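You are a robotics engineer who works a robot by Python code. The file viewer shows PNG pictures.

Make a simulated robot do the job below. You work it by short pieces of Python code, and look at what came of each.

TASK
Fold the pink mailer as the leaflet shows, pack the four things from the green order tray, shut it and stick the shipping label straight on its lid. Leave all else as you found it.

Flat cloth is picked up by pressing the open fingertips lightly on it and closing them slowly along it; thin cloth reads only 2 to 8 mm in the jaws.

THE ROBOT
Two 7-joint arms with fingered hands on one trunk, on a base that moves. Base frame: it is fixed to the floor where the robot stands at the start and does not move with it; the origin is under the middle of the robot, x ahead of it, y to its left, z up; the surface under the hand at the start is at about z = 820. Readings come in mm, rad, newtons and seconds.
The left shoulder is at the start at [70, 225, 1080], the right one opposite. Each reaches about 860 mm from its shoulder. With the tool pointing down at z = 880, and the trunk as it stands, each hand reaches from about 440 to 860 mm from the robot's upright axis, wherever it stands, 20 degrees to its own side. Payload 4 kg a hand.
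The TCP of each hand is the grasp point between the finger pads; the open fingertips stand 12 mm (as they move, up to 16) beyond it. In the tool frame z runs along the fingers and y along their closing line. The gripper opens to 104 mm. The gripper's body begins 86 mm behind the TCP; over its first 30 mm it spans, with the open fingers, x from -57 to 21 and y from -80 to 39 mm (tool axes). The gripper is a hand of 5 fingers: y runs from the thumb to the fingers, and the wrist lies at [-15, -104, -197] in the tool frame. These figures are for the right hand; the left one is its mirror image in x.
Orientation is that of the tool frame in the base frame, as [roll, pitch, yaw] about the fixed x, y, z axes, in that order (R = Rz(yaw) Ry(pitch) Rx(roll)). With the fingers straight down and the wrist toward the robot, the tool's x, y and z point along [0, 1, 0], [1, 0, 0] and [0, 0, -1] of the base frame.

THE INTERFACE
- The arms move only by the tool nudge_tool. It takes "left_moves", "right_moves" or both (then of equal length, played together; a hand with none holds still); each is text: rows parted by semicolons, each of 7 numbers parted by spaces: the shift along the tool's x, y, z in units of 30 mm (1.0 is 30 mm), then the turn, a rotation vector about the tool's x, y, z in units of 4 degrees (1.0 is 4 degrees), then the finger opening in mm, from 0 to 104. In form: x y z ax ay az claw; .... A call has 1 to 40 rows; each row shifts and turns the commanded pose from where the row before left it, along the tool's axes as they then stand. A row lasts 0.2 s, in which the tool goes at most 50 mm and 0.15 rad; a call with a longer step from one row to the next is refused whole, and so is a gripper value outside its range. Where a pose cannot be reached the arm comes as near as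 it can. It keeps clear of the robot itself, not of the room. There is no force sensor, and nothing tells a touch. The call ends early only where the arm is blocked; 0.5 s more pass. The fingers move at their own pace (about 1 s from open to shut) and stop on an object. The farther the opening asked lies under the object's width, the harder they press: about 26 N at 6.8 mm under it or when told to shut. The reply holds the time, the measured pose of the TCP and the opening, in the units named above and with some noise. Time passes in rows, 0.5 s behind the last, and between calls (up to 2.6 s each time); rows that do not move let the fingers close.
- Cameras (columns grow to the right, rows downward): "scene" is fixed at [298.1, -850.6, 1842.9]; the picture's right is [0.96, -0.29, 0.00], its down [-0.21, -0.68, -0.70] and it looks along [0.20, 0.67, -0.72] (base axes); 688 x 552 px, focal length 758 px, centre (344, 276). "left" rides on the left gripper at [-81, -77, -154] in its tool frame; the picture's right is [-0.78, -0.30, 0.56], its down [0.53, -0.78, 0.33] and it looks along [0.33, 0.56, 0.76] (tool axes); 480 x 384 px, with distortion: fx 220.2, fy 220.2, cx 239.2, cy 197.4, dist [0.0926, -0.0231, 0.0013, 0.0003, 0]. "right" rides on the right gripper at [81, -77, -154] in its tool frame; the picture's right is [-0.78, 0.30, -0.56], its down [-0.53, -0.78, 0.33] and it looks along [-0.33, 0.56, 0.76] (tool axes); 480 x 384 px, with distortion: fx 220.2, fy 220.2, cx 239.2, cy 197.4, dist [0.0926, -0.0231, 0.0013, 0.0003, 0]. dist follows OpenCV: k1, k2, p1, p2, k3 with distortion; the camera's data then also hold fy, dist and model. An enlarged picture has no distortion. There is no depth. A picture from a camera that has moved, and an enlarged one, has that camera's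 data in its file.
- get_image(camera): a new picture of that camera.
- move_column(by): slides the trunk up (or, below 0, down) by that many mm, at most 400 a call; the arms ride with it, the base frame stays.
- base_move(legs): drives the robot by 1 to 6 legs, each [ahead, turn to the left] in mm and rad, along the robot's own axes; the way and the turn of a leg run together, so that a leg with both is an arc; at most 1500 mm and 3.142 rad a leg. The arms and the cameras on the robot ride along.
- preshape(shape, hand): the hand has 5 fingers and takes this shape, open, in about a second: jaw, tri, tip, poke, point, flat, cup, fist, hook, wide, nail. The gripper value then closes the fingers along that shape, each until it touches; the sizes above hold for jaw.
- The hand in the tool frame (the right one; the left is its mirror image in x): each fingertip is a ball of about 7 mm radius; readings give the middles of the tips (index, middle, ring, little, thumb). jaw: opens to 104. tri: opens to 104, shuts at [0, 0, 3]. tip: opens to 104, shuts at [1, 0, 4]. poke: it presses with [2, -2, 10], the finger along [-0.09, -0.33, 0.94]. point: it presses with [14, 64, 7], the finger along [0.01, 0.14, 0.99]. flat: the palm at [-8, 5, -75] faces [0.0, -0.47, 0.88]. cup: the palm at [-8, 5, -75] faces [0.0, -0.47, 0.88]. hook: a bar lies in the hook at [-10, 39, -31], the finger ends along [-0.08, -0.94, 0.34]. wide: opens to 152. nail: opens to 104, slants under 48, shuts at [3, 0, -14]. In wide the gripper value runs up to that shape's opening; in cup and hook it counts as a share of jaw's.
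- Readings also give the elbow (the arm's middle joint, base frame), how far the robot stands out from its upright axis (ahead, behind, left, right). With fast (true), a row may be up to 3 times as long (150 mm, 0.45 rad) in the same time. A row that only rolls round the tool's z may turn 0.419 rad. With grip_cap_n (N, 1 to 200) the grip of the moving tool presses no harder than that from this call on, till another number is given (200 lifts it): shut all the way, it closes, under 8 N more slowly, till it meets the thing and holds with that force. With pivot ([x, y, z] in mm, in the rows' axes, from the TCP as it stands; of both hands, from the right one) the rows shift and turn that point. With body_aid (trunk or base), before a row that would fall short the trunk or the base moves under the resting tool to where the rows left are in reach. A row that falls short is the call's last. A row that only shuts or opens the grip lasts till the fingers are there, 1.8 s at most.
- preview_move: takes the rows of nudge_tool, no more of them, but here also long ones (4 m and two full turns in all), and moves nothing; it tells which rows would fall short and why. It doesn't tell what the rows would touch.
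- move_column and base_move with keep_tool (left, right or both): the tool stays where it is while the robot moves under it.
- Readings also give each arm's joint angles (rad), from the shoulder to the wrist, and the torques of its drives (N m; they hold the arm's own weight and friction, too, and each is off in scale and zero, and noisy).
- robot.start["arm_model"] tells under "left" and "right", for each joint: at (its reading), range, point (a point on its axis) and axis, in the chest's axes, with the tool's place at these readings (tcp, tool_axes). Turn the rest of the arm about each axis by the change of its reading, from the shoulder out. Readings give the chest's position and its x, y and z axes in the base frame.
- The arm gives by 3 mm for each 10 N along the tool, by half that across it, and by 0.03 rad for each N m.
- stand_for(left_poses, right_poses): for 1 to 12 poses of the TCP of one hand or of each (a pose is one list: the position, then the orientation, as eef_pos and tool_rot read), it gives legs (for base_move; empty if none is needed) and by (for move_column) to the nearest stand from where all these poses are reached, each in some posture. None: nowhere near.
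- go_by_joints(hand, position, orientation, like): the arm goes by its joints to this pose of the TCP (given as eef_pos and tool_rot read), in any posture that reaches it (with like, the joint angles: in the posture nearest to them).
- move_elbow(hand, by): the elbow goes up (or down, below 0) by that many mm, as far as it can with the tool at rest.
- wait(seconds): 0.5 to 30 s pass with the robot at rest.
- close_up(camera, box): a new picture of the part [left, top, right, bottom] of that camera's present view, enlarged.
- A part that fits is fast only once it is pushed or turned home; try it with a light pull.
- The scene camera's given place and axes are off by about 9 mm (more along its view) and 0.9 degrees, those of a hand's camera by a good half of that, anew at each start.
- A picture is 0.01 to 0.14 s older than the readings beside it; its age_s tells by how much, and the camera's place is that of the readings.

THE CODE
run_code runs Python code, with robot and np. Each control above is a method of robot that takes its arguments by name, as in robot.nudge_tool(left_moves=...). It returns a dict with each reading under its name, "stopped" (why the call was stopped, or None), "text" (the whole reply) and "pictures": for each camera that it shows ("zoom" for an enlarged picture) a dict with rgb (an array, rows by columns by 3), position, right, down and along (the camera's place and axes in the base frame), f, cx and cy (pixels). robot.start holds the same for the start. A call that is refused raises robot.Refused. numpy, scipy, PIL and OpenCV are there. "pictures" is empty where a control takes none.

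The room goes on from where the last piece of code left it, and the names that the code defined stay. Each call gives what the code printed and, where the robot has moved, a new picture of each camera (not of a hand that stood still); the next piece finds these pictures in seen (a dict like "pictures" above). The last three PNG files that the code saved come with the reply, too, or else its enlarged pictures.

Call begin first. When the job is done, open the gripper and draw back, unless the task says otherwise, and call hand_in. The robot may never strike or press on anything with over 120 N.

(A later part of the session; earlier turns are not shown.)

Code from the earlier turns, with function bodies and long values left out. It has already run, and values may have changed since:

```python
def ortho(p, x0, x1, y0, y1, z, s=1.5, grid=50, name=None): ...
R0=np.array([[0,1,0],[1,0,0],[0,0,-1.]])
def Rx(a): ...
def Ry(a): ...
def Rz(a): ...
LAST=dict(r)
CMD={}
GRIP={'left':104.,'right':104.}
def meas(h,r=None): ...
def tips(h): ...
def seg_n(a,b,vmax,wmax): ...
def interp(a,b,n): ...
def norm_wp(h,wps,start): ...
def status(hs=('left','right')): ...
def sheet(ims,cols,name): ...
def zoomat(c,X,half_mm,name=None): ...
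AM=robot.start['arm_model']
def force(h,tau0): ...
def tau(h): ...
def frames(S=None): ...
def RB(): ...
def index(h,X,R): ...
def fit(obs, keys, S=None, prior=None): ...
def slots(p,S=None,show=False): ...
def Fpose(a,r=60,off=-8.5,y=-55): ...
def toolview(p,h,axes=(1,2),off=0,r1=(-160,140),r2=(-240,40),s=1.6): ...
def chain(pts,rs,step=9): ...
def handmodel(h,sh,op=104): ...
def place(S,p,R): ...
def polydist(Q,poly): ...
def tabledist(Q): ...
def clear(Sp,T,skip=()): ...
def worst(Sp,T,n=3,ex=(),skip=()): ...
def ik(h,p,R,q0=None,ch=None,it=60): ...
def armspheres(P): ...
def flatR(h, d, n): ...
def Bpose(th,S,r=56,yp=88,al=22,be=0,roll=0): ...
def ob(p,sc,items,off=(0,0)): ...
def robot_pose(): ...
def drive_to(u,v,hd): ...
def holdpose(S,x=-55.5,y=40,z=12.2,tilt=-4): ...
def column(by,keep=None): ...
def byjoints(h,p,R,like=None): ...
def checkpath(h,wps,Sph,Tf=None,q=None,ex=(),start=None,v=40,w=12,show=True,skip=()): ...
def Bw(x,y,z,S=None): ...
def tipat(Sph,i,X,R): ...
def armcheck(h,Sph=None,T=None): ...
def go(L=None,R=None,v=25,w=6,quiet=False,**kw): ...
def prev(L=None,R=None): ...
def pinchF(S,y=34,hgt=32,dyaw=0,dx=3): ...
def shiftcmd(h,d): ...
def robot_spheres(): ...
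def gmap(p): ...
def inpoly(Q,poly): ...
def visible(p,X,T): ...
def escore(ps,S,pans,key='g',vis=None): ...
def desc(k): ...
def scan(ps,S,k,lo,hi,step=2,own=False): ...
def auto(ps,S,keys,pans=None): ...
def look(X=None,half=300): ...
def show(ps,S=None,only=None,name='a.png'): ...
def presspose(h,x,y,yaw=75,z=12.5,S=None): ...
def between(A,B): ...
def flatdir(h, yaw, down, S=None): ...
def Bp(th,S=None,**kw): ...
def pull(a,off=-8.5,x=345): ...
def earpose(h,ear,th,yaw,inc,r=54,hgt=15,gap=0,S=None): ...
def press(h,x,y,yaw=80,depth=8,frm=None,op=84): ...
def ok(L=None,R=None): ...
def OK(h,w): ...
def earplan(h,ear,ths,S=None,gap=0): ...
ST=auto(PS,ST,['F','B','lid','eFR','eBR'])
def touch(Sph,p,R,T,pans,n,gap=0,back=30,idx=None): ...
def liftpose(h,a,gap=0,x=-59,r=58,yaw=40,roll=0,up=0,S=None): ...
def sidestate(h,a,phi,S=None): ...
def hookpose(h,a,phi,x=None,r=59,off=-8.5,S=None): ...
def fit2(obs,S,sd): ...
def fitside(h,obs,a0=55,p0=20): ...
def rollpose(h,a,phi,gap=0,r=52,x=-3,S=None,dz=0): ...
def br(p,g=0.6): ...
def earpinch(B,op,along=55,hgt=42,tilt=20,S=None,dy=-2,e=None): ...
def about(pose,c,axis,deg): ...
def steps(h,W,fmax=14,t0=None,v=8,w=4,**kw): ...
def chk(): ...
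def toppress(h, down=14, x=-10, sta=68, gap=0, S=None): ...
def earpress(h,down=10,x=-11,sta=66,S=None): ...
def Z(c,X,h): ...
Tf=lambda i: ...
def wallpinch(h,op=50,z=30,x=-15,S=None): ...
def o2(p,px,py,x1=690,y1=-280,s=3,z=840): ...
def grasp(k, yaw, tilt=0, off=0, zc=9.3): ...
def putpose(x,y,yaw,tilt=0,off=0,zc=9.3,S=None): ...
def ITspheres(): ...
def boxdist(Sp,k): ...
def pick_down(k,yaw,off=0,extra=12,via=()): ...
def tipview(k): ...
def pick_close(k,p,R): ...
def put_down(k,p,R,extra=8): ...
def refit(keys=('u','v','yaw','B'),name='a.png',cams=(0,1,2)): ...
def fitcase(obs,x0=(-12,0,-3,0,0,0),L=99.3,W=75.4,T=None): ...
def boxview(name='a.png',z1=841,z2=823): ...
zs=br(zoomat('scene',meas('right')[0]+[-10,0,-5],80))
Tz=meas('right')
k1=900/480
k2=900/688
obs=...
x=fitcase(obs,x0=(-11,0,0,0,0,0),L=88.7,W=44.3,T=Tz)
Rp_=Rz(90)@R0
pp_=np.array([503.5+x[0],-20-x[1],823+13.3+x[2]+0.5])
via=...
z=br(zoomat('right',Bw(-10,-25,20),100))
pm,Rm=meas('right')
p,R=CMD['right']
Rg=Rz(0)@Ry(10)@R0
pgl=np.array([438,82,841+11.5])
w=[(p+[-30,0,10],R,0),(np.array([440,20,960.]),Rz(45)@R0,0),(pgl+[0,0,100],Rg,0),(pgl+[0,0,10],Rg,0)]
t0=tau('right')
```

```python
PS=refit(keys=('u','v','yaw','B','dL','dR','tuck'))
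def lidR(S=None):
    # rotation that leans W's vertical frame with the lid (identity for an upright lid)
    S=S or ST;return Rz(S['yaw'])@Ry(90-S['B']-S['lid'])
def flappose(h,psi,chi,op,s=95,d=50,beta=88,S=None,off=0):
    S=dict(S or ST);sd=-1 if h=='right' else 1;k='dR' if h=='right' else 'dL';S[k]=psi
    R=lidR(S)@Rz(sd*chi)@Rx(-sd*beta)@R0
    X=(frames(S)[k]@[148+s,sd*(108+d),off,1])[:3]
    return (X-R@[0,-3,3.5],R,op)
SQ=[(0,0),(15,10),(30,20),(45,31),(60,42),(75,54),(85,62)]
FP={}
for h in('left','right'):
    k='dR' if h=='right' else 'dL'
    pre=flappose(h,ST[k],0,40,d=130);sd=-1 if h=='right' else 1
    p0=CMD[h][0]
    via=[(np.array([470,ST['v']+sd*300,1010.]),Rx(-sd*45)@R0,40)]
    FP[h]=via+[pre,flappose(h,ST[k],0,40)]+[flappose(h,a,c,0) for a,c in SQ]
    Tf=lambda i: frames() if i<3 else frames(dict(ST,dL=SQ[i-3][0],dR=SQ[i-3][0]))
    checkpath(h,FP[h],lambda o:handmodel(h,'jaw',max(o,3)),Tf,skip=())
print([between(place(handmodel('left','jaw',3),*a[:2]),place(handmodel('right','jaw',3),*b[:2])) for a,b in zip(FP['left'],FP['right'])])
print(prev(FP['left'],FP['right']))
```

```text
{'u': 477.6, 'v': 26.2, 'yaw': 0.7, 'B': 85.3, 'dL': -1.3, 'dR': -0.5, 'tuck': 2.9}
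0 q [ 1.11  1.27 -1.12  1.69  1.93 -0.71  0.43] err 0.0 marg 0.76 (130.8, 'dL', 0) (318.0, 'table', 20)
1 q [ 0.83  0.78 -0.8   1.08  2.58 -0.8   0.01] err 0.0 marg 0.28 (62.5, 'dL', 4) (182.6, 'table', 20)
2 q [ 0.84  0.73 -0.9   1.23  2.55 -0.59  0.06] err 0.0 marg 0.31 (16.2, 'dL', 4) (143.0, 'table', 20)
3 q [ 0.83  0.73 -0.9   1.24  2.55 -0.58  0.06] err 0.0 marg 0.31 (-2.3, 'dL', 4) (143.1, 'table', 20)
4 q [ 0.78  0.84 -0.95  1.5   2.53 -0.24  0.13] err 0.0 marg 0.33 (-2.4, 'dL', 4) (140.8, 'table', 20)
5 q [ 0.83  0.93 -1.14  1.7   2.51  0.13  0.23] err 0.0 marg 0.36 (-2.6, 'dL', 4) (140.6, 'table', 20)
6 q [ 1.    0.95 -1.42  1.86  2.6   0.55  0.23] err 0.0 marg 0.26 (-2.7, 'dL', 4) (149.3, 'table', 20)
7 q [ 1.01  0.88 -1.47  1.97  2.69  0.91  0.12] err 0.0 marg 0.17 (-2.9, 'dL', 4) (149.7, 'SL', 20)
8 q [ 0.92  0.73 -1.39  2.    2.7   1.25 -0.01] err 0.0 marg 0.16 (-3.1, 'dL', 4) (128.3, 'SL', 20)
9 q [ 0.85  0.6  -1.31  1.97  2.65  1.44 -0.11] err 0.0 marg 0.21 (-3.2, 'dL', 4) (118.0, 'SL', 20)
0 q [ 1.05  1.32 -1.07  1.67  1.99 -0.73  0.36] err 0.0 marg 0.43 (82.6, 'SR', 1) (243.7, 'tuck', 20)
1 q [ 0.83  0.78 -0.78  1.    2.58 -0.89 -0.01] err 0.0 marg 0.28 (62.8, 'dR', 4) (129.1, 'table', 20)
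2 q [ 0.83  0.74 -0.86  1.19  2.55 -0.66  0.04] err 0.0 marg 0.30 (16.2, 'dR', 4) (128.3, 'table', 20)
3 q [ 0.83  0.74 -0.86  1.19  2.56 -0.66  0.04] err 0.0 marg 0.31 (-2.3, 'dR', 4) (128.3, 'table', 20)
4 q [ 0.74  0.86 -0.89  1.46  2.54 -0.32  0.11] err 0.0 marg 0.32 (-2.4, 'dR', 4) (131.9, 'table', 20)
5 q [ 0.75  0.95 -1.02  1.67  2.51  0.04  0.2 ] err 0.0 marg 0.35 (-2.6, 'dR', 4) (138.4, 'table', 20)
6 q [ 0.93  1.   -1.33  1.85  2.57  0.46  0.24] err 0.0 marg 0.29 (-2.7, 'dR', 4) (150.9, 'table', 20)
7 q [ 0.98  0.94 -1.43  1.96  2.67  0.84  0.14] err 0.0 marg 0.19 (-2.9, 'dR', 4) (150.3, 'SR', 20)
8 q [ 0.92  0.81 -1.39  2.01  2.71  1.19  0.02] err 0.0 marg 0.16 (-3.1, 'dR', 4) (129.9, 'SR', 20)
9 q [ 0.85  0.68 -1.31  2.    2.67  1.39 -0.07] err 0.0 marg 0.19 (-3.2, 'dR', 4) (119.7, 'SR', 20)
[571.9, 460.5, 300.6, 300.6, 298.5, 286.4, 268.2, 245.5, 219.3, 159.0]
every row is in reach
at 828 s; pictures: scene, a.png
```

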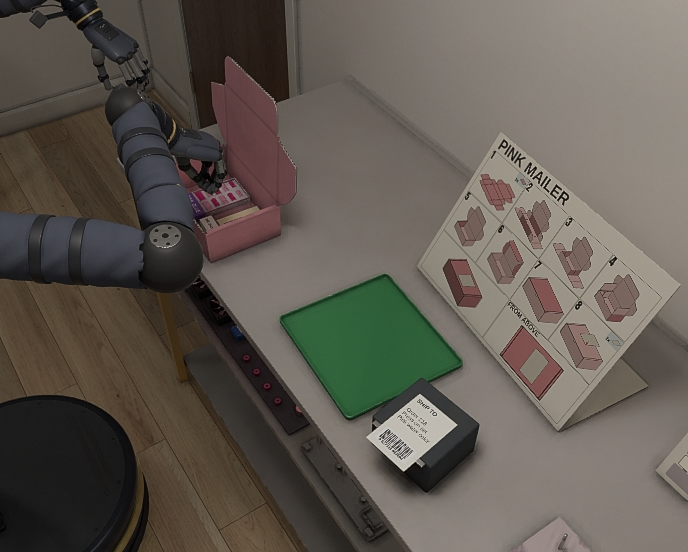

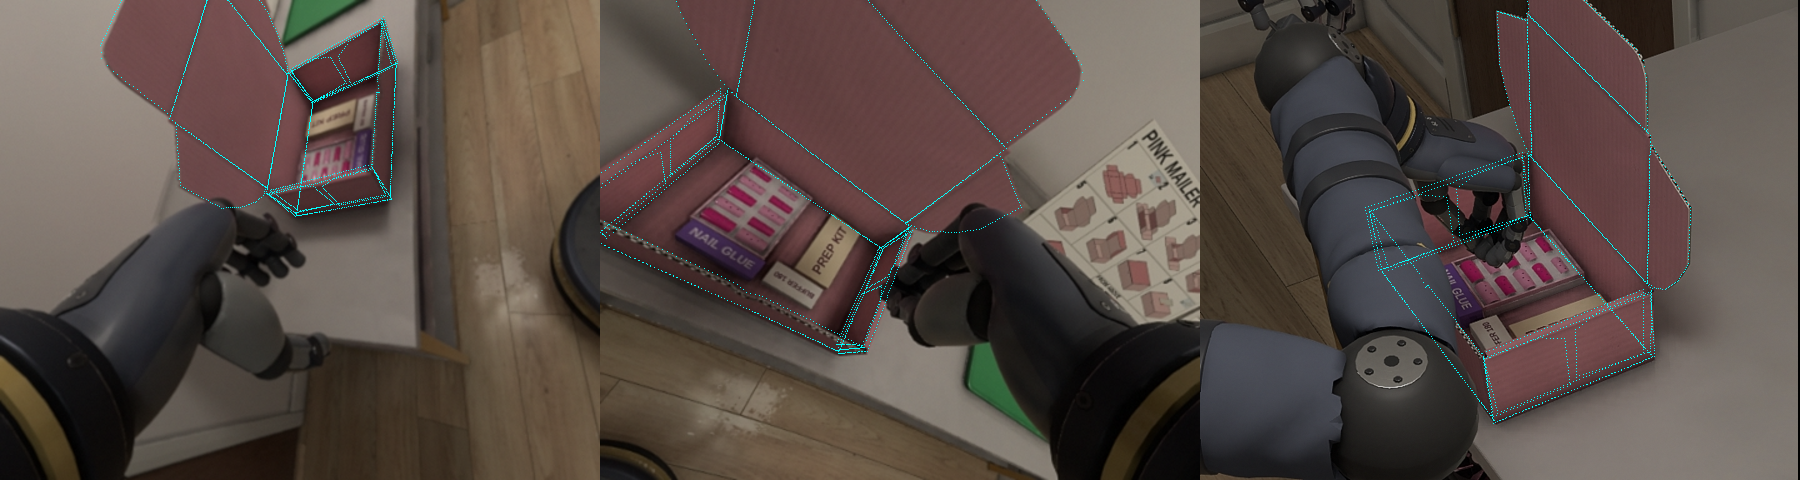

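```python
def qpath(h,W,q=None,v=15,w=4):
    q=np.array(LAST[h+'_joint angles']) if q is None else q;cur=(CMD[h][0],CMD[h][1],GRIP[h]);out=[]
    for wp in norm_wp(h,W,cur):
        jump=0
        for p,R,o in interp(cur,wp,seg_n(cur,wp,v,w)):
            q2,e,m,P=ik(h,p,R,q,it=10);jump=max(jump,abs(q2-q).max());q=q2
        cur=wp;out.append((q.round(2),round(e,1),round(m,2),round(jump,2)))
    return out
for beta in(72,58,45):
    h='right';W=FP[h][:1]+[flappose(h,0,0,40,d=130,beta=beta)]+[flappose(h,a,c,0,beta=beta,d=48) for a,c in SQ]
    print(beta);[print('  ',x) for x in qpath(h,W)[2:]]
print(AM['right']['range'])
```

```text
72
   (array([ 1.08,  0.85, -1.19,  1.27,  2.42, -0.57,  0.18]), np.float64(0.0), np.float64(0.44), np.float64(0.04))
   (array([ 1.17,  0.97, -1.4 ,  1.53,  2.26, -0.23,  0.49]), np.float64(0.0), np.float64(0.6), np.float64(0.13))
   (array([ 1.71,  0.95, -2.17,  1.73,  2.4 ,  0.24,  0.68]), np.float64(0.0), np.float64(0.4), np.float64(0.36))
   (array([ 1.8 ,  0.9 , -2.28,  1.9 ,  2.85,  0.57,  0.35]), np.float64(0.0), np.float64(0.01), np.float64(0.2))
   (array([ 1.8 ,  0.82, -2.28,  2.02,  2.86,  0.92,  0.28]), np.float64(61.4), np.float64(0.0), np.float64(0.12))
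   (array([ 1.24,  0.82, -1.6 ,  2.08,  2.86,  1.29, -0.16]), np.float64(97.9), np.float64(0.0), np.float64(0.33))
   (array([ 0.77,  0.61, -1.03,  2.04,  2.86,  1.46, -0.54]), np.float64(30.2), np.float64(0.0), np.float64(0.34))
58
   (array([ 1.18,  0.85, -1.22,  1.33,  2.  , -0.64,  0.48]), np.float64(0.0), np.float64(0.86), np.float64(0.04))
   (array([ 1.25,  0.95, -1.38,  1.56,  1.6 , -0.44,  1.03]), np.float64(0.0), np.float64(0.95), np.float64(0.22))
   (array([ 1.19,  0.99, -1.32,  1.75,  0.96, -0.52,  1.72]), np.float64(0.0), np.float64(0.76), np.float64(0.26))
   (array([ 1.08,  0.96, -1.21,  1.9 ,  0.57, -0.78,  2.11]), np.float64(0.0), np.float64(0.61), np.float64(0.16))
   (array([ 1.06,  0.88, -1.19,  2.  ,  0.36, -1.08,  2.34]), np.float64(0.0), np.float64(0.51), np.float64(0.1))
   (array([ 1.07,  0.75, -1.23,  2.03,  0.23, -1.41,  2.51]), np.float64(0.0), np.float64(0.48), np.float64(0.11))
   (array([ 1.09,  0.64, -1.26,  2.01,  0.18, -1.61,  2.59]), np.float64(0.0), np.float64(0.4), np.float64(0.1))
45
   (array([ 1.24,  0.82, -1.21,  1.37,  1.66, -0.78,  0.67]), np.float64(0.0), np.float64(1.14), np.float64(0.04))
   (array([ 1.25,  0.89, -1.26,  1.58,  1.34, -0.73,  1.13]), np.float64(0.0), np.float64(0.94), np.float64(0.15))
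   (array([ 1.22,  0.91, -1.23,  1.74,  1.  , -0.83,  1.55]), np.float64(0.0), np.float64(0.77), np.float64(0.15))
   (array([ 1.18,  0.88, -1.21,  1.87,  0.73, -1.03,  1.89]), np.float64(0.0), np.float64(0.65), np.float64(0.13))
   (array([ 1.17,  0.81, -1.21,  1.94,  0.56, -1.28,  2.13]), np.float64(0.0), np.float64(0.57), np.float64(0.09))
   (array([ 1.18,  0.68, -1.23,  1.95,  0.45, -1.55,  2.32]), np.float64(0.0), np.float64(0.45), np.float64(0.09))
   (array([ 1.21,  0.59, -1.26,  1.92,  0.41, -1.72,  2.44]), np.float64(0.0), np.float64(0.29), np.float64(0.09))
[[-1.15192, 2.96706], [-0.40143, 2.56563], [-2.56563, 2.56563], [0.03491, 2.51327], [-2.86234, 2.86234], [-2.00713, 2.00713], [-3.00197, 3.00197]]
at 828 s; pictures: none, as the robot has not moved
```

```python
ST.update(dL=0,dR=0,tuck=0,yaw=0.4)
def fp(h,psi,chi,op,back=0):
    p,R,o=flappose(h,psi,chi,op,s=100,d=44,beta=52);return (p-R[:,2]*back,R,o)
SQ=[(0,0),(10,8),(20,16),(30,24),(40,32),(50,40),(60,48),(70,55),(82,62)]
for h in('left','right'):
    sd=-1 if h=='right' else 1
    FP[h]=[(np.array([470,ST['v']+sd*270,1030.]),Rx(-sd*35)@R0,40),fp(h,0,0,40,80),fp(h,0,0,40)]+[fp(h,a,c,0) for a,c in SQ]
    Tf=lambda i: frames() if i<3 else frames(dict(ST,dL=SQ[i-3][0],dR=SQ[i-3][0]))
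    checkpath(h,FP[h],lambda o:handmodel(h,'jaw',max(o,3)),Tf,skip=())
print([between(place(handmodel('left','jaw',3),*a[:2]),place(handmodel('right','jaw',3),*b[:2])) for a,b in zip(FP['left'],FP['right'])])
ok(FP['left'],FP['right'])
go(FP['left'][:2],FP['right'][:2],v=25,quiet=True);go(FP['left'][2:3],FP['right'][2:3],v=12)
PS=look(Bw(60,0,140),280);show(PS)
```

```text
0 q [ 1.18  1.2  -1.08  1.8   1.57 -0.87  0.72] err 0.0 marg 0.72 (108.1, 'dL', 0) (318.4, 'dL', 20)
1 q [ 1.23  0.86 -1.06  1.31  1.81 -0.87  0.58] err 0.0 marg 0.86 (51.2, 'dL', 4) (245.1, 'dL', 20)
2 q [ 1.19  0.79 -1.16  1.39  1.7  -0.71  0.71] err 0.0 marg 1.10 (16.2, 'dL', 4) (181.0, 'dL', 20)
3 q [ 1.19  0.79 -1.17  1.39  1.7  -0.71  0.71] err 0.0 marg 1.13 (-2.3, 'dL', 4) (181.1, 'dL', 20)
4 q [ 1.22  0.86 -1.25  1.55  1.42 -0.62  1.1 ] err 0.0 marg 0.97 (-2.3, 'dL', 4) (183.4, 'dL', 20)
5 q [ 1.22  0.89 -1.27  1.68  1.07 -0.66  1.51] err 0.0 marg 0.83 (-2.4, 'dL', 4) (183.8, 'dL', 20)
6 q [ 1.18  0.88 -1.24  1.79  0.8  -0.79  1.83] err 0.0 marg 0.72 (-2.4, 'dL', 4) (182.4, 'dL', 20)
7 q [ 1.15  0.85 -1.21  1.88  0.61 -0.97  2.05] err 0.0 marg 0.63 (-2.5, 'dL', 4) (179.6, 'dL', 20)
8 q [ 1.14  0.79 -1.21  1.94  0.48 -1.16  2.22] err 0.0 marg 0.58 (-2.5, 'dL', 4) (175.6, 'dL', 20)
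9 q [ 1.15  0.72 -1.23  1.96  0.39 -1.36  2.35] err 0.0 marg 0.55 (-2.6, 'dL', 4) (170.8, 'dL', 20)
10 q [ 1.16  0.64 -1.25  1.96  0.33 -1.53  2.44] err 0.0 marg 0.47 (-2.7, 'dL', 4) (166.0, 'dL', 20)
11 q [ 1.18  0.55 -1.29  1.93  0.29 -1.69  2.54] err 0.0 marg 0.32 (-3.2, 'dL', 59) (161.3, 'dL', 20)
0 q [ 1.14  1.26 -1.04  1.78  1.62 -0.87  0.66] err 0.0 marg 0.43 (86.6, 'dR', 36) (245.6, 'tuck', 20)
1 q [ 1.22  0.89 -1.04  1.28  1.87 -0.9   0.51] err 0.0 marg 0.88 (51.2, 'dR', 4) (244.1, 'dR', 20)
2 q [ 1.18  0.83 -1.15  1.37  1.76 -0.73  0.63] err 0.0 marg 1.04 (16.2, 'dR', 4) (180.5, 'dR', 20)
3 q [ 1.18  0.83 -1.15  1.37  1.77 -0.73  0.63] err 0.0 marg 1.09 (-2.3, 'dR', 4) (180.6, 'dR', 20)
4 q [ 1.21  0.9  -1.24  1.53  1.5  -0.62  1.01] err 0.0 marg 0.98 (-2.3, 'dR', 4) (183.2, 'dR', 20)
5 q [ 1.22  0.94 -1.27  1.67  1.16 -0.63  1.43] err 0.0 marg 0.84 (-2.4, 'dR', 4) (184.1, 'dR', 20)
6 q [ 1.18  0.94 -1.24  1.79  0.86 -0.75  1.78] err 0.0 marg 0.72 (-2.4, 'dR', 4) (183.1, 'dR', 20)
7 q [ 1.15  0.91 -1.21  1.88  0.65 -0.92  2.02] err 0.0 marg 0.63 (-2.5, 'dR', 4) (180.5, 'dR', 20)
8 q [ 1.13  0.86 -1.2   1.95  0.51 -1.11  2.19] err 0.0 marg 0.57 (-2.5, 'dR', 4) (176.8, 'dR', 20)
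9 q [ 1.14  0.79 -1.22  1.98  0.41 -1.32  2.33] err 0.0 marg 0.53 (-2.6, 'dR', 4) (172.0, 'dR', 20)
10 q [ 1.15  0.71 -1.24  1.99  0.35 -1.49  2.43] err 0.0 marg 0.52 (-2.7, 'dR', 4) (167.3, 'dR', 20)
11 q [ 1.16  0.62 -1.26  1.96  0.3  -1.66  2.52] err 0.0 marg 0.35 (-3.2, 'dR', 59) (162.3, 'dR', 20)
[511.6, 407.9, 281.8, 281.8, 283.8, 282.9, 274.8, 264.4, 252.1, 209.8, 167.9, 122.4]
left pos [570.6 182.3 992.9] err [ 0.8  0.7 -2. ] ang 0.7 open 39.4 jaw q [ 1.11  0.76 -1.03  1.38  1.63 -0.78  0.71]
right pos [ 572.6 -124.6  995.4] err [0.7 3.3 0.5] ang 0.3 open 40.3 jaw q [ 1.17  0.81 -1.12  1.36  1.74 -0.75  0.64]
at 833 s; pictures: scene, right, left, a.png
```

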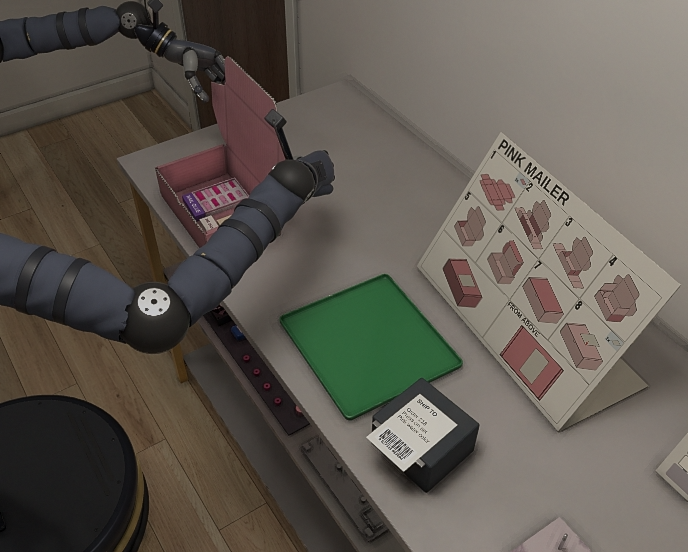

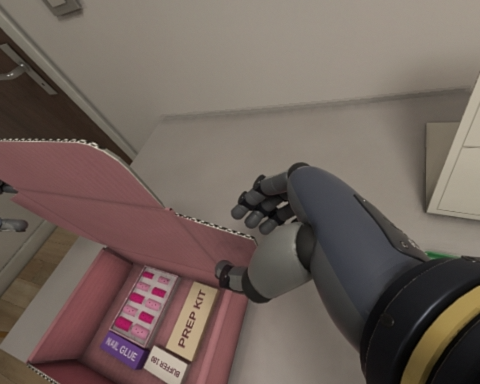

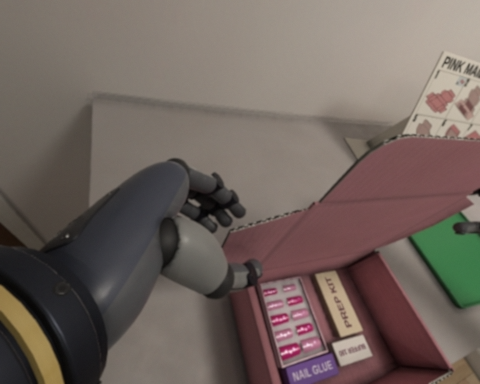

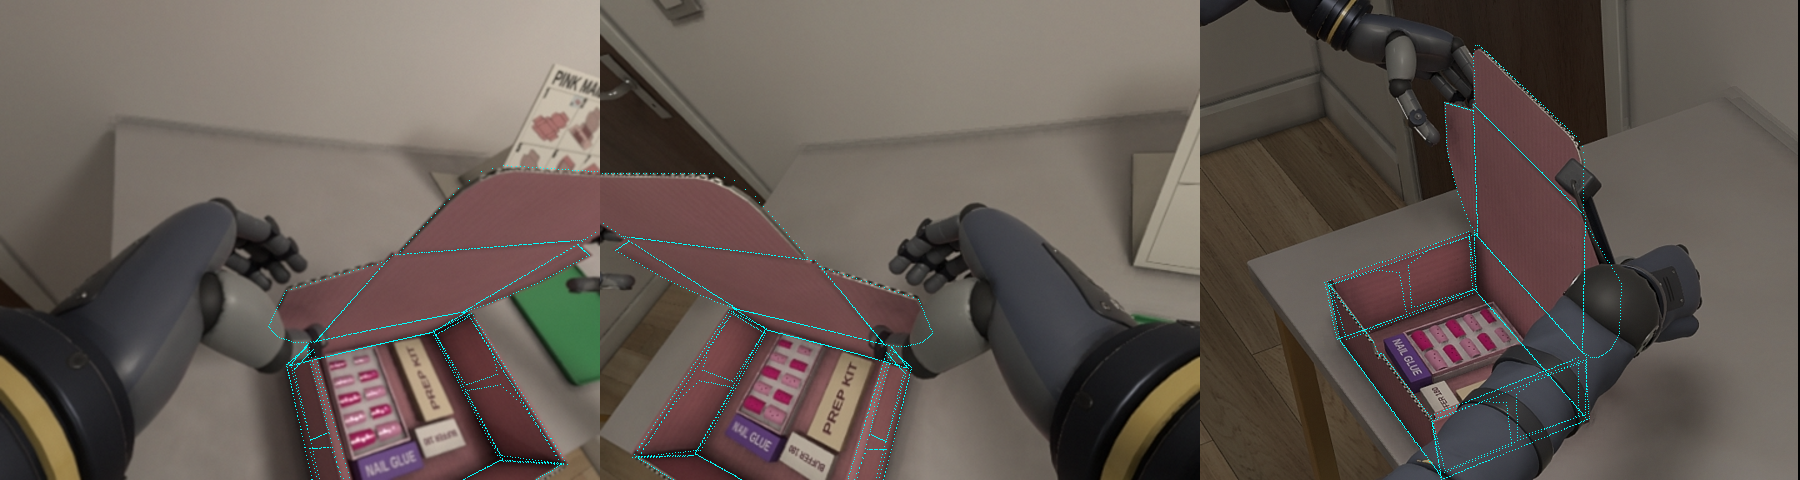

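```python
go(FP['left'][3:4],FP['right'][3:4],grip_cap_n=18)
tL0=tau('left');tR0=tau('right')
def steps2(WL,WR,fmax=22,v=8,w=4):
    for i,(a,b) in enumerate(zip(WL,WR)):
        go([a],[b],v=v,w=w,quiet=True);fl=force('left',tL0);fr=force('right',tR0)
        print(i,'L',(meas('left')[0]-CMD['left'][0]).round(1),fl.round(1),LAST['left_opening'],'| R',(meas('right')[0]-CMD['right'][0]).round(1),fr.round(1),LAST['right_opening'])
        if max(np.linalg.norm(fl),np.linalg.norm(fr))>fmax: print('force limit');return i
steps2(FP['left'][4:8],FP['right'][4:8])
PS=look(Bw(60,0,140),280);S=auto(PS,dict(ST,dL=40,dR=40),['u','v','yaw','lid','dL','dR']);show(PS,S)
```

```text
left pos [570.  182.2 992.8] err [ 0.2  0.6 -2.1] ang 0.7 open 0.0 jaw q [ 1.11  0.76 -1.03  1.38  1.63 -0.78  0.71]
right pos [ 573.4 -124.8  994.9] err [ 1.4  3.1 -0. ] ang 0.4 open 0.1 jaw q [ 1.17  0.81 -1.12  1.36  1.74 -0.75  0.64]
0 L [-1.8 -1.2 -3. ] [-1.9 -0.8  1.5] 0.0 | R [1.5 2.8 1. ] [-0.5  0.5 -0.2] 0.1
1 L [-0.5  0.9 -2.1] [-3.4  3.   1.3] 0.0 | R [1.2 0.8 0.1] [-4.3 -3.7  0.8] 0.1
2 L [-1.4  0.6 -1.9] [-1.8  4.7  2.2] 0.0 | R [ 0.7 -1.2  0.5] [-2.  -4.8  1.2] 0.1
3 L [ 0.8  3.6 -1.4] [-1.5  6.2  2.6] 0.0 | R [ 2.1 -1.   1. ] [-3.1 -7.4  2.2] 0.1
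{'u': 464.4, 'v': 27.7, 'yaw': 0.0, 'lid': -4.3, 'dL': 28.4, 'dR': 28.8}
at 839 s; pictures: scene, right, left, a.png
```

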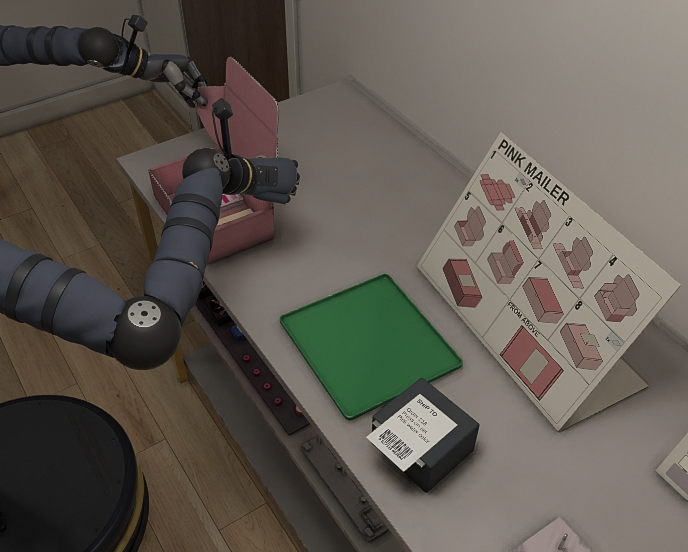

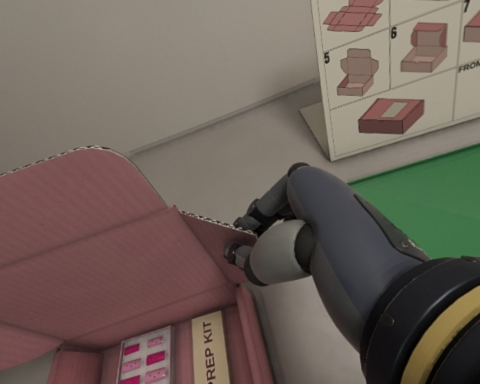

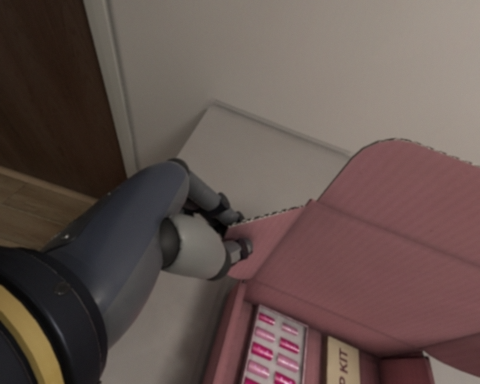

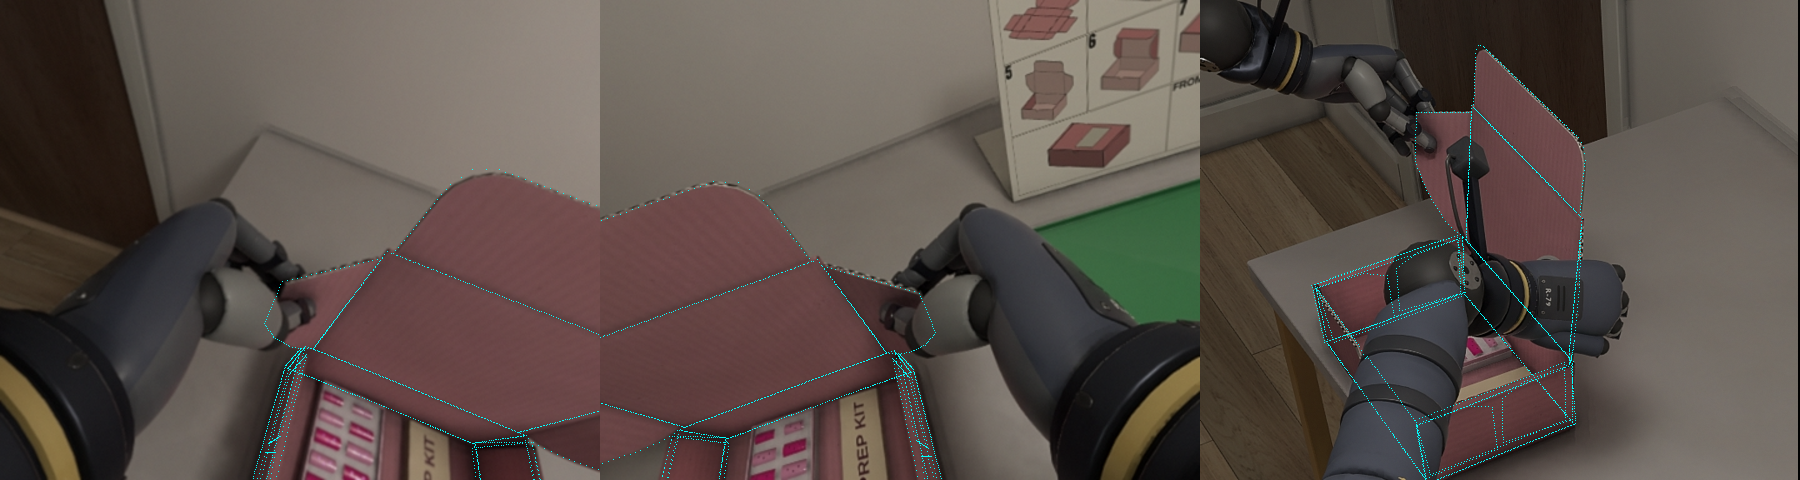

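```python
steps2(FP['left'][8:],FP['right'][8:])
PS=look(Bw(60,0,140),280);S=auto(PS,dict(S,dL=72,dR=72,u=470),['u','v','yaw','lid','dL','dR']);show(PS,S)
```

```text
0 L [ 0.1  2.9 -0.9] [-0.8  6.1  3.7] 0.0 | R [ 1.3 -0.7  1.2] [-1.8 -6.3  2. ] 0.1
1 L [-0.1  4.2 -0.8] [-1.5  5.8  2.4] 0.1 | R [0.9 0.4 1.2] [-3.3 -6.7  2.1] 0.1
2 L [-0.6  3.3 -0.7] [-2.8  8.1  2.3] 0.2 | R [ 0.9 -1.2  0.2] [-3.5 -8.5  2.9] 0.1
3 L [-0.3  4.9 -1.2] [-1.   8.7  1.8] 0.0 | R [-0.3 -1.1  0.8] [-4.1 -9.8  3.7] 0.1
{'u': 471.3, 'v': 35.3, 'yaw': -2.3, 'lid': -2.2, 'dL': 81.6, 'dR': 66.5}
at 843 s; pictures: scene, right, left, a.png
```

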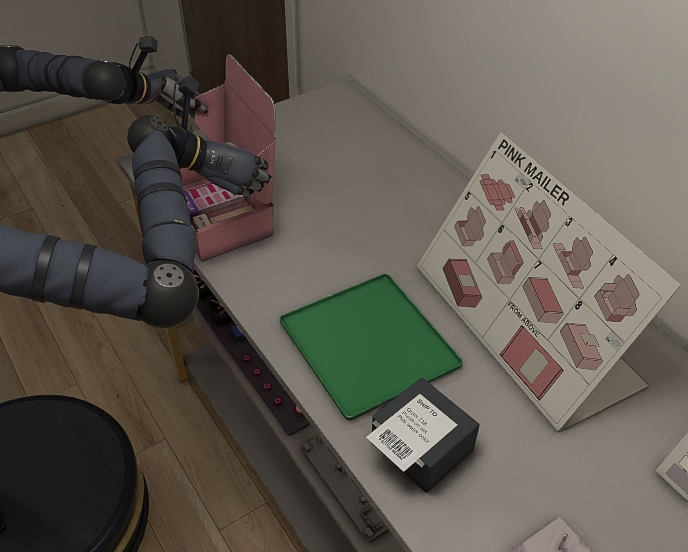

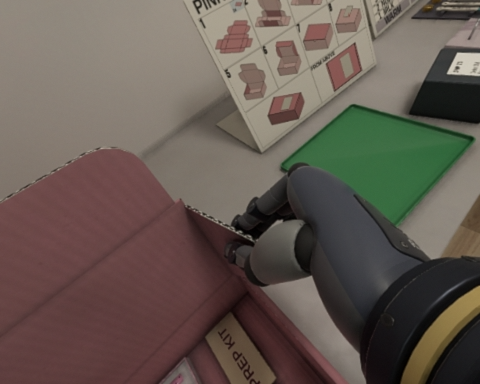

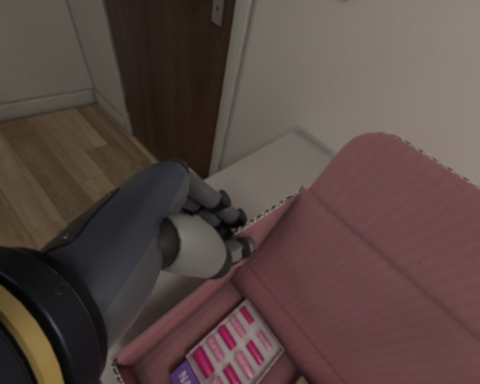

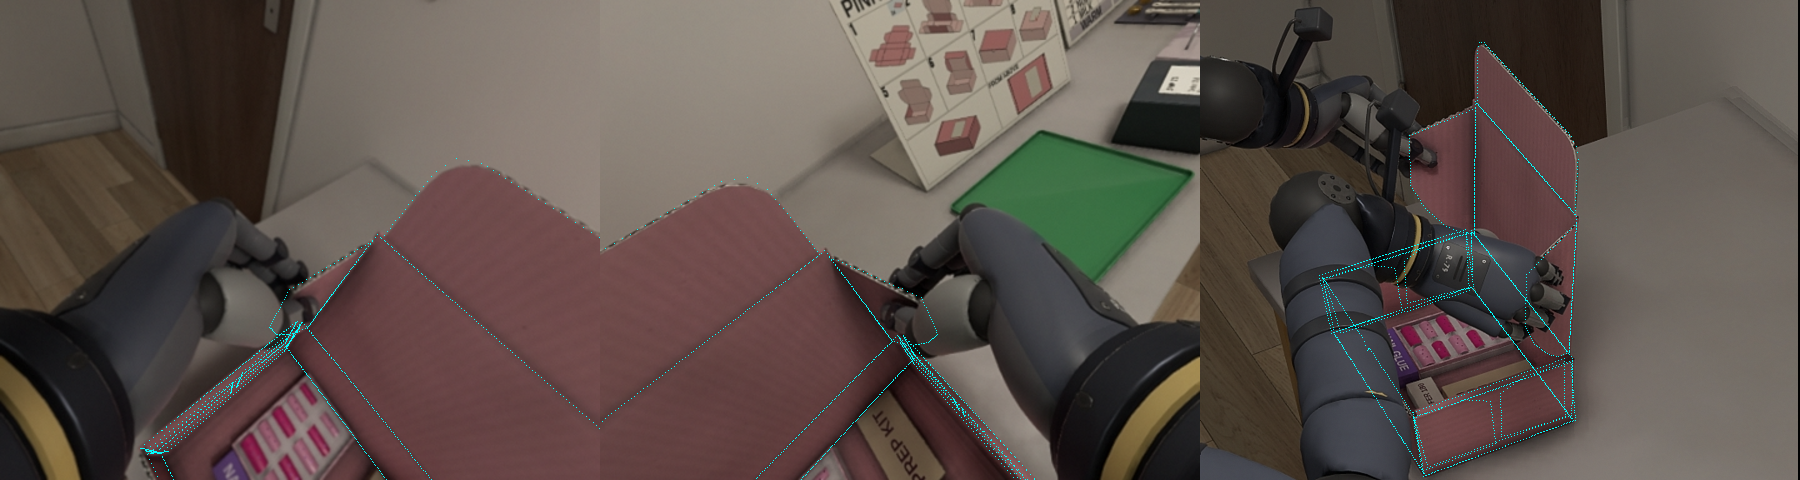

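```python
go([FP['left'][i] for i in(10,9,8)],[FP['right'][i] for i in(10,9,8)],v=10,w=4,quiet=True)
go([fp('left',47,40,44)],[fp('right',44,38,44)],quiet=True);robot.nudge_tool(left_moves='0 0 0 0 0 0 44',right_moves='0 0 0 0 0 0 44')
WL=[fp('left',47,40,44,75),(np.array([440,ST['v']+250,1040.]),Rx(-35)@R0,44)];WR=[fp('right',44,38,44,75),(np.array([440,ST['v']-250,1040.]),Rx(35)@R0,44)]
ok(WL,WR);go(WL,WR,v=15,w=5)
PS=look(Bw(60,0,140),280);S=dict(S,lid=0);S=auto(PS,S,['u','v','yaw','lid'],pans=['base','F','SR','SL','lid','tuck']);S=scan(PS,S,'dL',10,80);S=scan(PS,S,'dR',10,80);S=auto(PS,S,['u','v','yaw','lid','dL','dR','tuck']);show(PS,S);ST.update(S)
```

```text
left pos [ 438.   275.4 1039.8] err [-2.  -0.8 -0.2] ang 0.3 open 43.6 jaw q [ 1.13  1.25 -1.    1.94  1.52 -0.9   0.84]
right pos [ 440.9 -223.6 1040.2] err [0.9 0.1 0.2] ang 0.4 open 43.3 jaw q [ 1.24  1.31 -1.13  1.92  1.59 -0.85  0.78]
{'u': 470.5, 'v': 31.2, 'yaw': -1.6, 'lid': -2.2}
dL -> 48.0 score 1.46 next 1.26 n 147
dR -> 38.0 score 1.71 next 1.14 n 123
{'u': 470.4, 'v': 31.6, 'yaw': -1.5, 'lid': -2.8, 'dL': 50.8, 'dR': 38.6, 'tuck': 2.4}
at 850 s; pictures: scene, right, left, a.png
```

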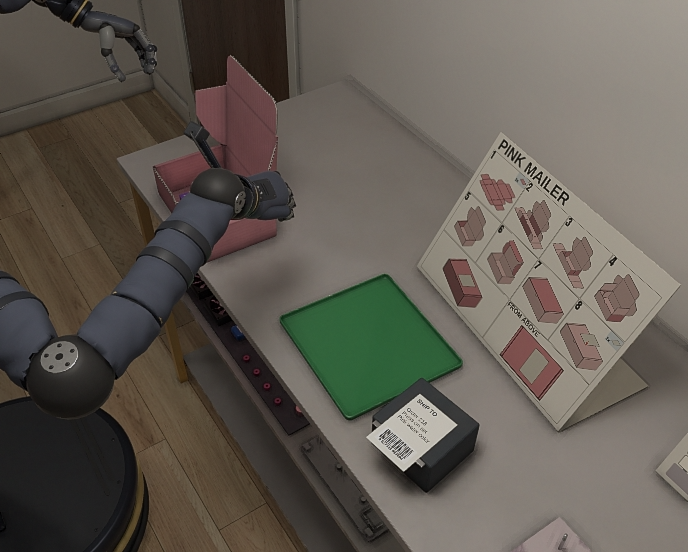

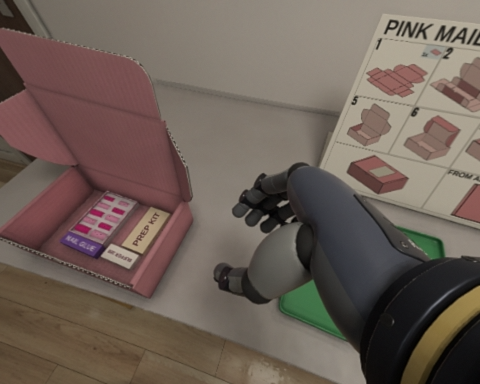

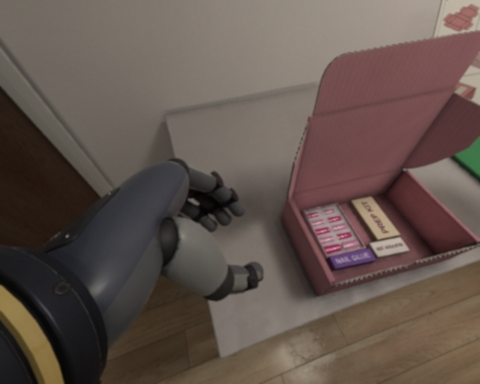

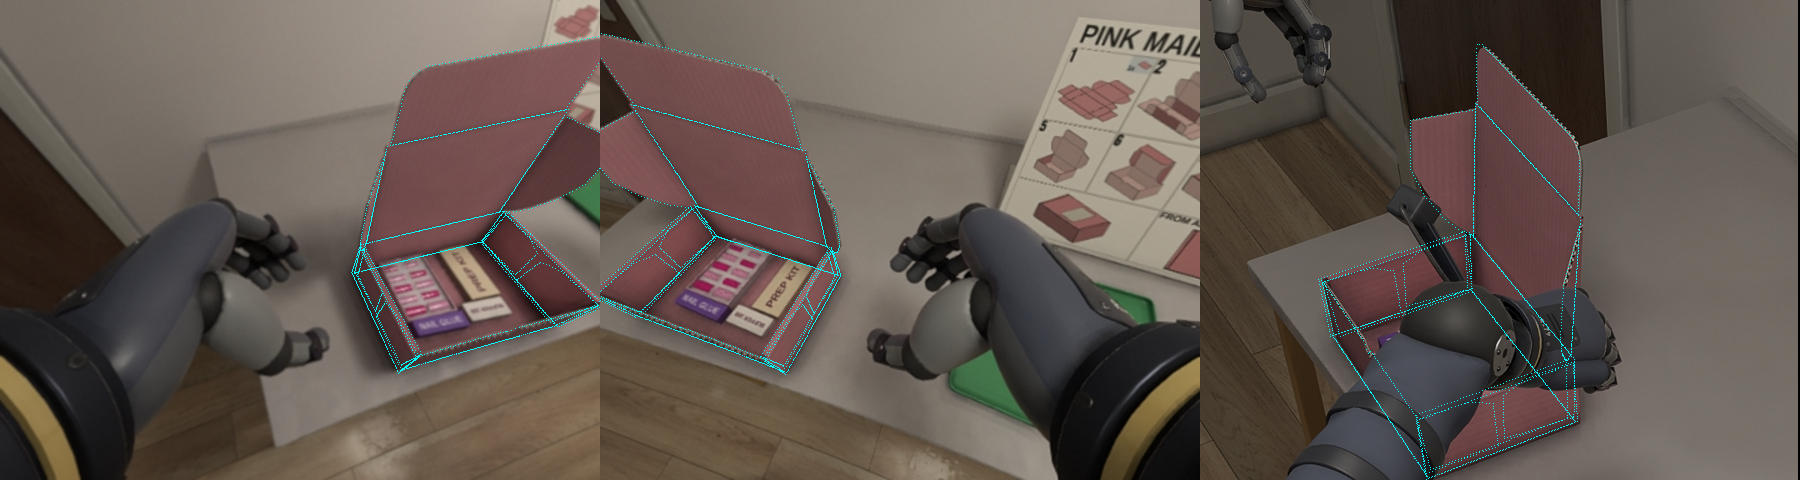

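```python
def tuckpose(psi,chi,op,lid=None,L=55,y=8,back=0,S=None):
    S=dict(S or ST,tuck=psi)
    if lid is not None: S['lid']=lid
    R=Rz(S['yaw'])@Ry(-chi)@R0;X=(frames(S)['tuck']@[296+L,y,0,1])[:3]
    return (X-R@[0,-3,3.5]-R[:,2]*back,R,op)
l0=ST['lid'];lean=90-ST['B']-l0;print(lean)
TQ=[(2,-5,l0),(12,10,l0+1),(24,22,l0+2),(36,32,l0+2),(48,41,l0+2),(60,50,l0+1),(72,58,l0),(84,66,l0-2),(96,73,l0-4),(106,79,l0-5),(112,82,l0-6)]
WR=[(np.array([470,-100,1150.]),Rx(15)@R0,40),tuckpose(2,-5,40,back=60),tuckpose(2,-5,40)]+[tuckpose(a,c,0,lid=l) for a,c,l in TQ]
Tf=lambda i: frames() if i<3 else frames(dict(ST,tuck=TQ[i-3][0],lid=TQ[i-3][2]))
checkpath('right',WR,lambda o:handmodel('right','jaw',max(o,3)),Tf)
wl=wallpinch('left',x=-38,z=40);WL=[(wl[0]+[-10,20,110],wl[1],46),(wl[0]+[0,0,60],wl[1],46),wl]
checkpath('left',WL,lambda o:handmodel('left','jaw',max(o,3)))
SpL=place(handmodel('left','jaw',8),*wl[:2]);print([between(SpL,place(handmodel('right','jaw',3),*b[:2])) for b in WR])
print([x[3] for x in qpath('right',WR)]);print(prev(WL,WR))
```

```text
7.4747840111692945
0 q [ 1.56  0.74 -1.05  1.81  1.23 -1.55  1.09] err 0.0 marg 0.46 (81.3, 'dR', 0) (288.8, 'tuck', 20)
1 q [ 1.76  0.02 -1.22  0.85  1.06 -1.58  0.79] err 0.0 marg 0.38 (33.3, 'tuck', 1) (214.7, 'tuck', 18)
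2 q [ 1.64  0.09 -1.24  1.01  1.   -1.55  0.88] err 0.0 marg 0.44 (15.8, 'tuck', 4) (168.7, 'tuck', 20)
3 q [ 1.64  0.09 -1.23  1.01  1.   -1.55  0.88] err 0.0 marg 0.45 (-2.3, 'tuck', 4) (168.9, 'tuck', 20)
4 q [ 1.58  0.21 -1.27  1.4   0.77 -1.52  1.11] err 0.0 marg 0.47 (-7.8, 'tuck', 4) (165.6, 'tuck', 20)
5 q [ 1.52  0.28 -1.31  1.63  0.54 -1.54  1.26] err 0.0 marg 0.47 (-2.3, 'tuck', 4) (171.2, 'tuck', 20)
6 q [ 1.46  0.31 -1.35  1.77  0.31 -1.56  1.35] err 0.0 marg 0.45 (-2.3, 'tuck', 4) (170.8, 'tuck', 20)
7 q [ 1.38  0.33 -1.4   1.87  0.07 -1.58  1.41] err 0.0 marg 0.43 (-2.3, 'tuck', 4) (170.1, 'tuck', 20)
8 q [ 1.3   0.33 -1.45  1.9  -0.18 -1.58  1.46] err 0.0 marg 0.43 (-2.4, 'tuck', 4) (170.2, 'tuck', 20)
9 q [ 1.22  0.34 -1.49  1.9  -0.41 -1.57  1.5 ] err 0.0 marg 0.44 (-2.5, 'tuck', 4) (164.8, 'SR', 17)
10 q [ 1.15  0.33 -1.53  1.85 -0.64 -1.54  1.56] err 0.0 marg 0.47 (-2.5, 'tuck', 4) (135.0, 'F', 20)
11 q [ 1.08  0.33 -1.55  1.77 -0.84 -1.5   1.64] err 0.0 marg 0.50 (-2.6, 'tuck', 4) (103.2, 'F', 20)
12 q [ 1.02  0.31 -1.56  1.69 -1.   -1.49  1.71] err 0.0 marg 0.52 (-2.7, 'tuck', 4) (76.6, 'F', 20)
13 q [ 0.99  0.3  -1.55  1.63 -1.09 -1.47  1.75] err 0.0 marg 0.54 (-2.8, 'tuck', 4) (62.1, 'F', 20)
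0 q [ 1.27  0.74 -1.15  1.6   1.82 -1.33 -0.83] err 0.0 marg 0.62 (30.6, 'dL', 49) (166.0, 'dL', 20)
1 q [ 1.21  0.68 -1.2   1.53  1.77 -1.25 -0.87] err 0.0 marg 0.71 (26.7, 'SL', 4) (119.4, 'dL', 20)
2 q [ 1.12  0.66 -1.25  1.48  1.73 -1.16 -0.95] err 0.0 marg 0.80 (16.7, 'SL', 4) (93.0, 'dL', 20)
[279.5, 217.9, 180.0, 180.0, 168.9, 148.6, 133.7, 113.6, 86.5, 66.0, 52.8, 50.7, 54.7, 44.9]
[np.float64(0.07), np.float64(0.13), np.float64(0.05), np.float64(0.0), np.float64(0.11), np.float64(0.09), np.float64(0.08), np.float64(0.08), np.float64(0.08), np.float64(0.11), np.float64(0.11), np.float64(0.1), np.float64(0.08), np.float64(0.08)]
every row is in reach
at 850 s; pictures: scene
```

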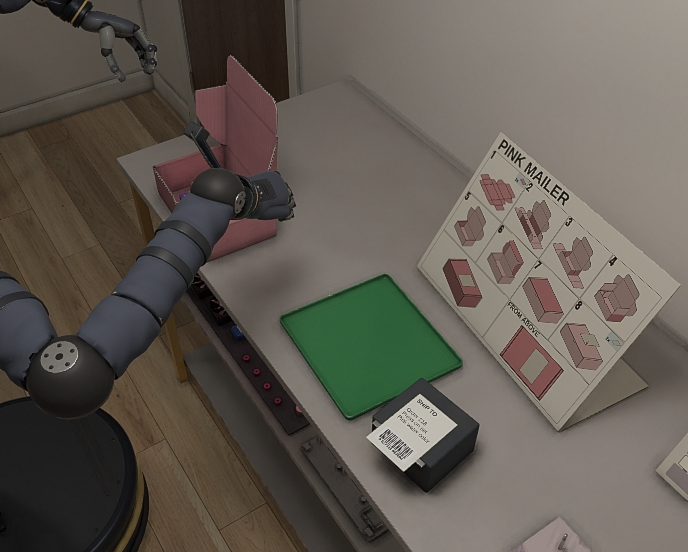

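```python
go(L=WL[:2],R=WR[:2],v=22,quiet=True);go(L=WL[2:],R=WR[2:3],v=12,quiet=True)
go(L=[wl[:2]+(0,)],grip_cap_n=26,quiet=True);go(L=[(wl[0]-[0,0,3],wl[1],0)],v=4);status(['right'])
PS=look(Bw(60,0,170),300);S=auto(PS,ST,['u','v','yaw','lid','tuck']);show(PS,S)
```

```text
left pos [433.1 147.  859. ] err [-2.2  1.   0.4] ang 0.3 open 4.3 jaw q [ 1.06  0.64 -1.16  1.48  1.68 -1.21 -0.95]
right pos [ 583.    37.8 1099.2] err [2.8 1.1 1.1] ang 0.4 open 41.6 jaw q [ 1.73  0.1  -1.42  0.99  1.17 -1.46  0.91]
{'u': 480.3, 'v': 30.4, 'yaw': 3.0, 'lid': -2.7, 'tuck': 2.7}
at 861 s; pictures: scene, right, left, a.png
```

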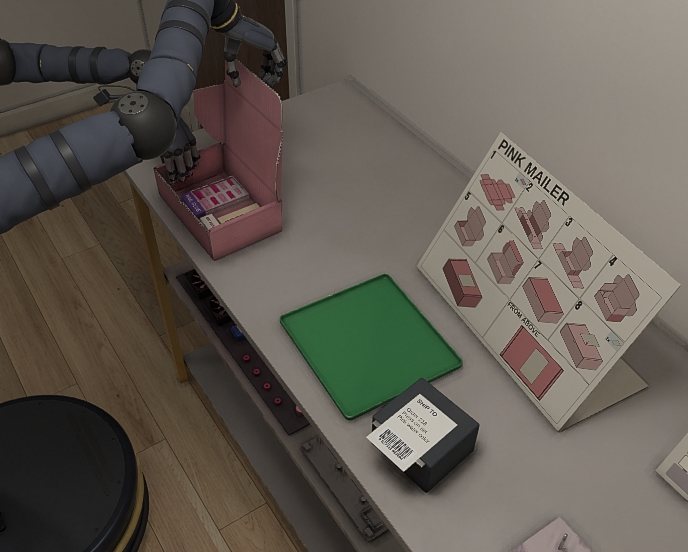

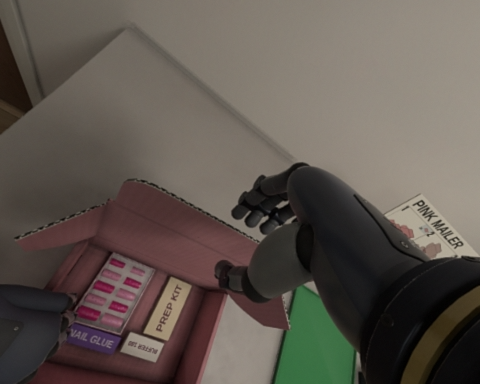

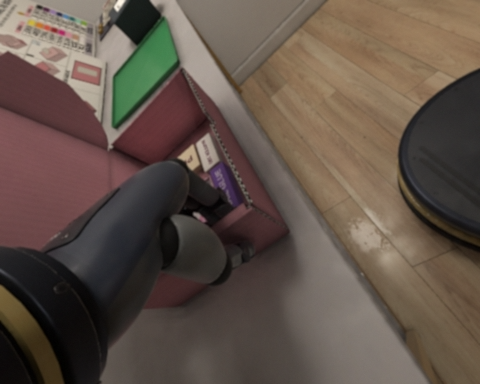

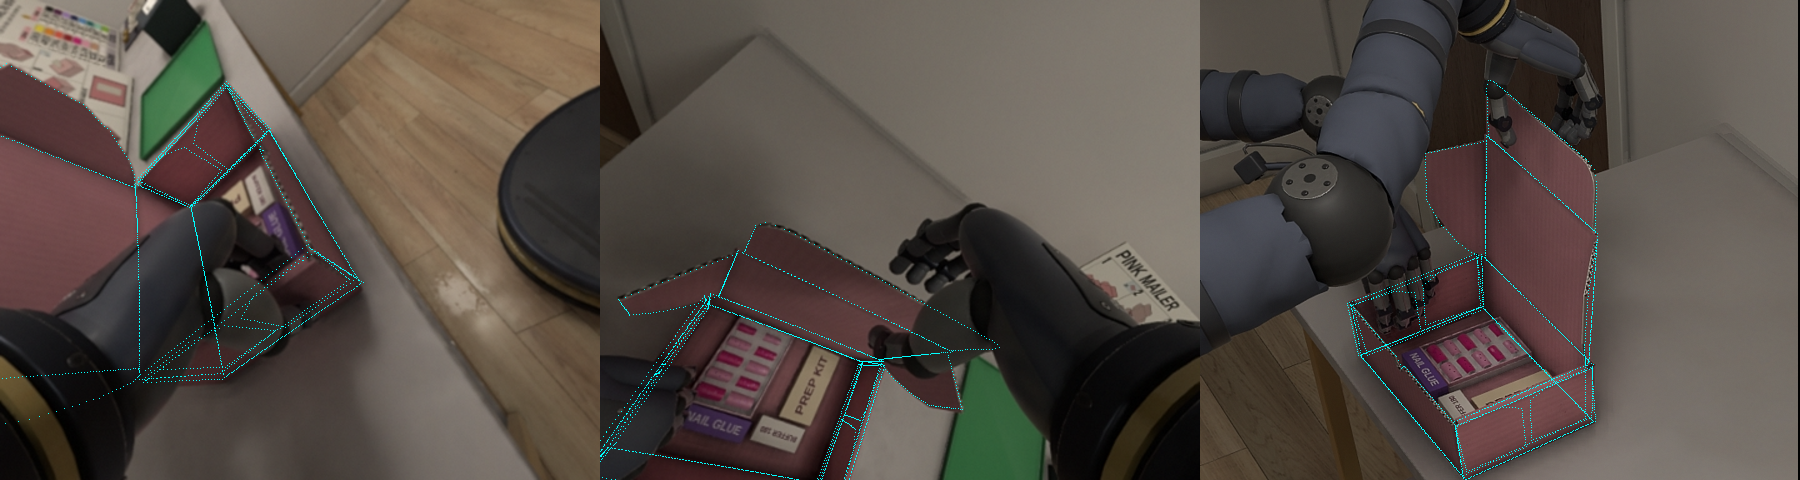

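```python
ST.update(S);l0=ST['lid']
TQ=[(2,-5,l0),(12,10,l0+1),(24,22,l0+2),(36,32,l0+2),(48,41,l0+2),(60,50,l0+1),(72,58,l0),(84,66,l0-2),(96,73,l0-4),(106,79,l0-5),(112,82,l0-6)]
WR=[tuckpose(2,-5,40)]+[tuckpose(a,c,0,lid=l) for a,c,l in TQ];ok(R=WR)
print([between(SpL,place(handmodel('right','jaw',3),*b[:2])) for b in WR])
go(R=WR[:1],v=8,quiet=True);go(R=WR[1:2],grip_cap_n=26);tR0=tau('right')
steps('right',WR[2:7],t0=tR0,fmax=26,v=8)
PS=look(Bw(60,0,170),300);S=scan(PS,dict(ST,tuck=50),'tuck',10,80);S=auto(PS,S,['u','v','yaw','lid','tuck']);show(PS,S)
```

```text
[181.6, 181.6, 170.2, 151.6, 138.0, 120.1, 94.9, 76.0, 64.1, 62.0, 55.2, 43.6]
right pos [ 590.    45.2 1097.8] err [ 0.6  1.1 -0.3] ang 0.3 open 0.1 jaw q [ 1.72  0.07 -1.4   0.92  1.18 -1.42  0.8 ]
0 err [0.1 0.2 0.4] F [-4.5 -2.6  2.6] open 0.1 /0
1 err [0.8 1.8 3.8] F [-5.9 -4.9  6.3] open 0.1 /0
2 err [-0.3  1.9  5.7] F [-7.3 -5.1 11.6] open 0.1 /0
3 err [-0.7  1.   8.1] F [-7.  -4.9 14.6] open 0.1 /0
4 err [-0.7  0.9  6.2] F [-4.5 -3.3 10.7] open 0.1 /0
tuck -> 62.0 score 0.96 next 0.76 n 105
{'u': 480.5, 'v': 30.2, 'yaw': 2.1, 'lid': 0.4, 'tuck': 50.5}
at 870 s; pictures: scene, right, a.png
```

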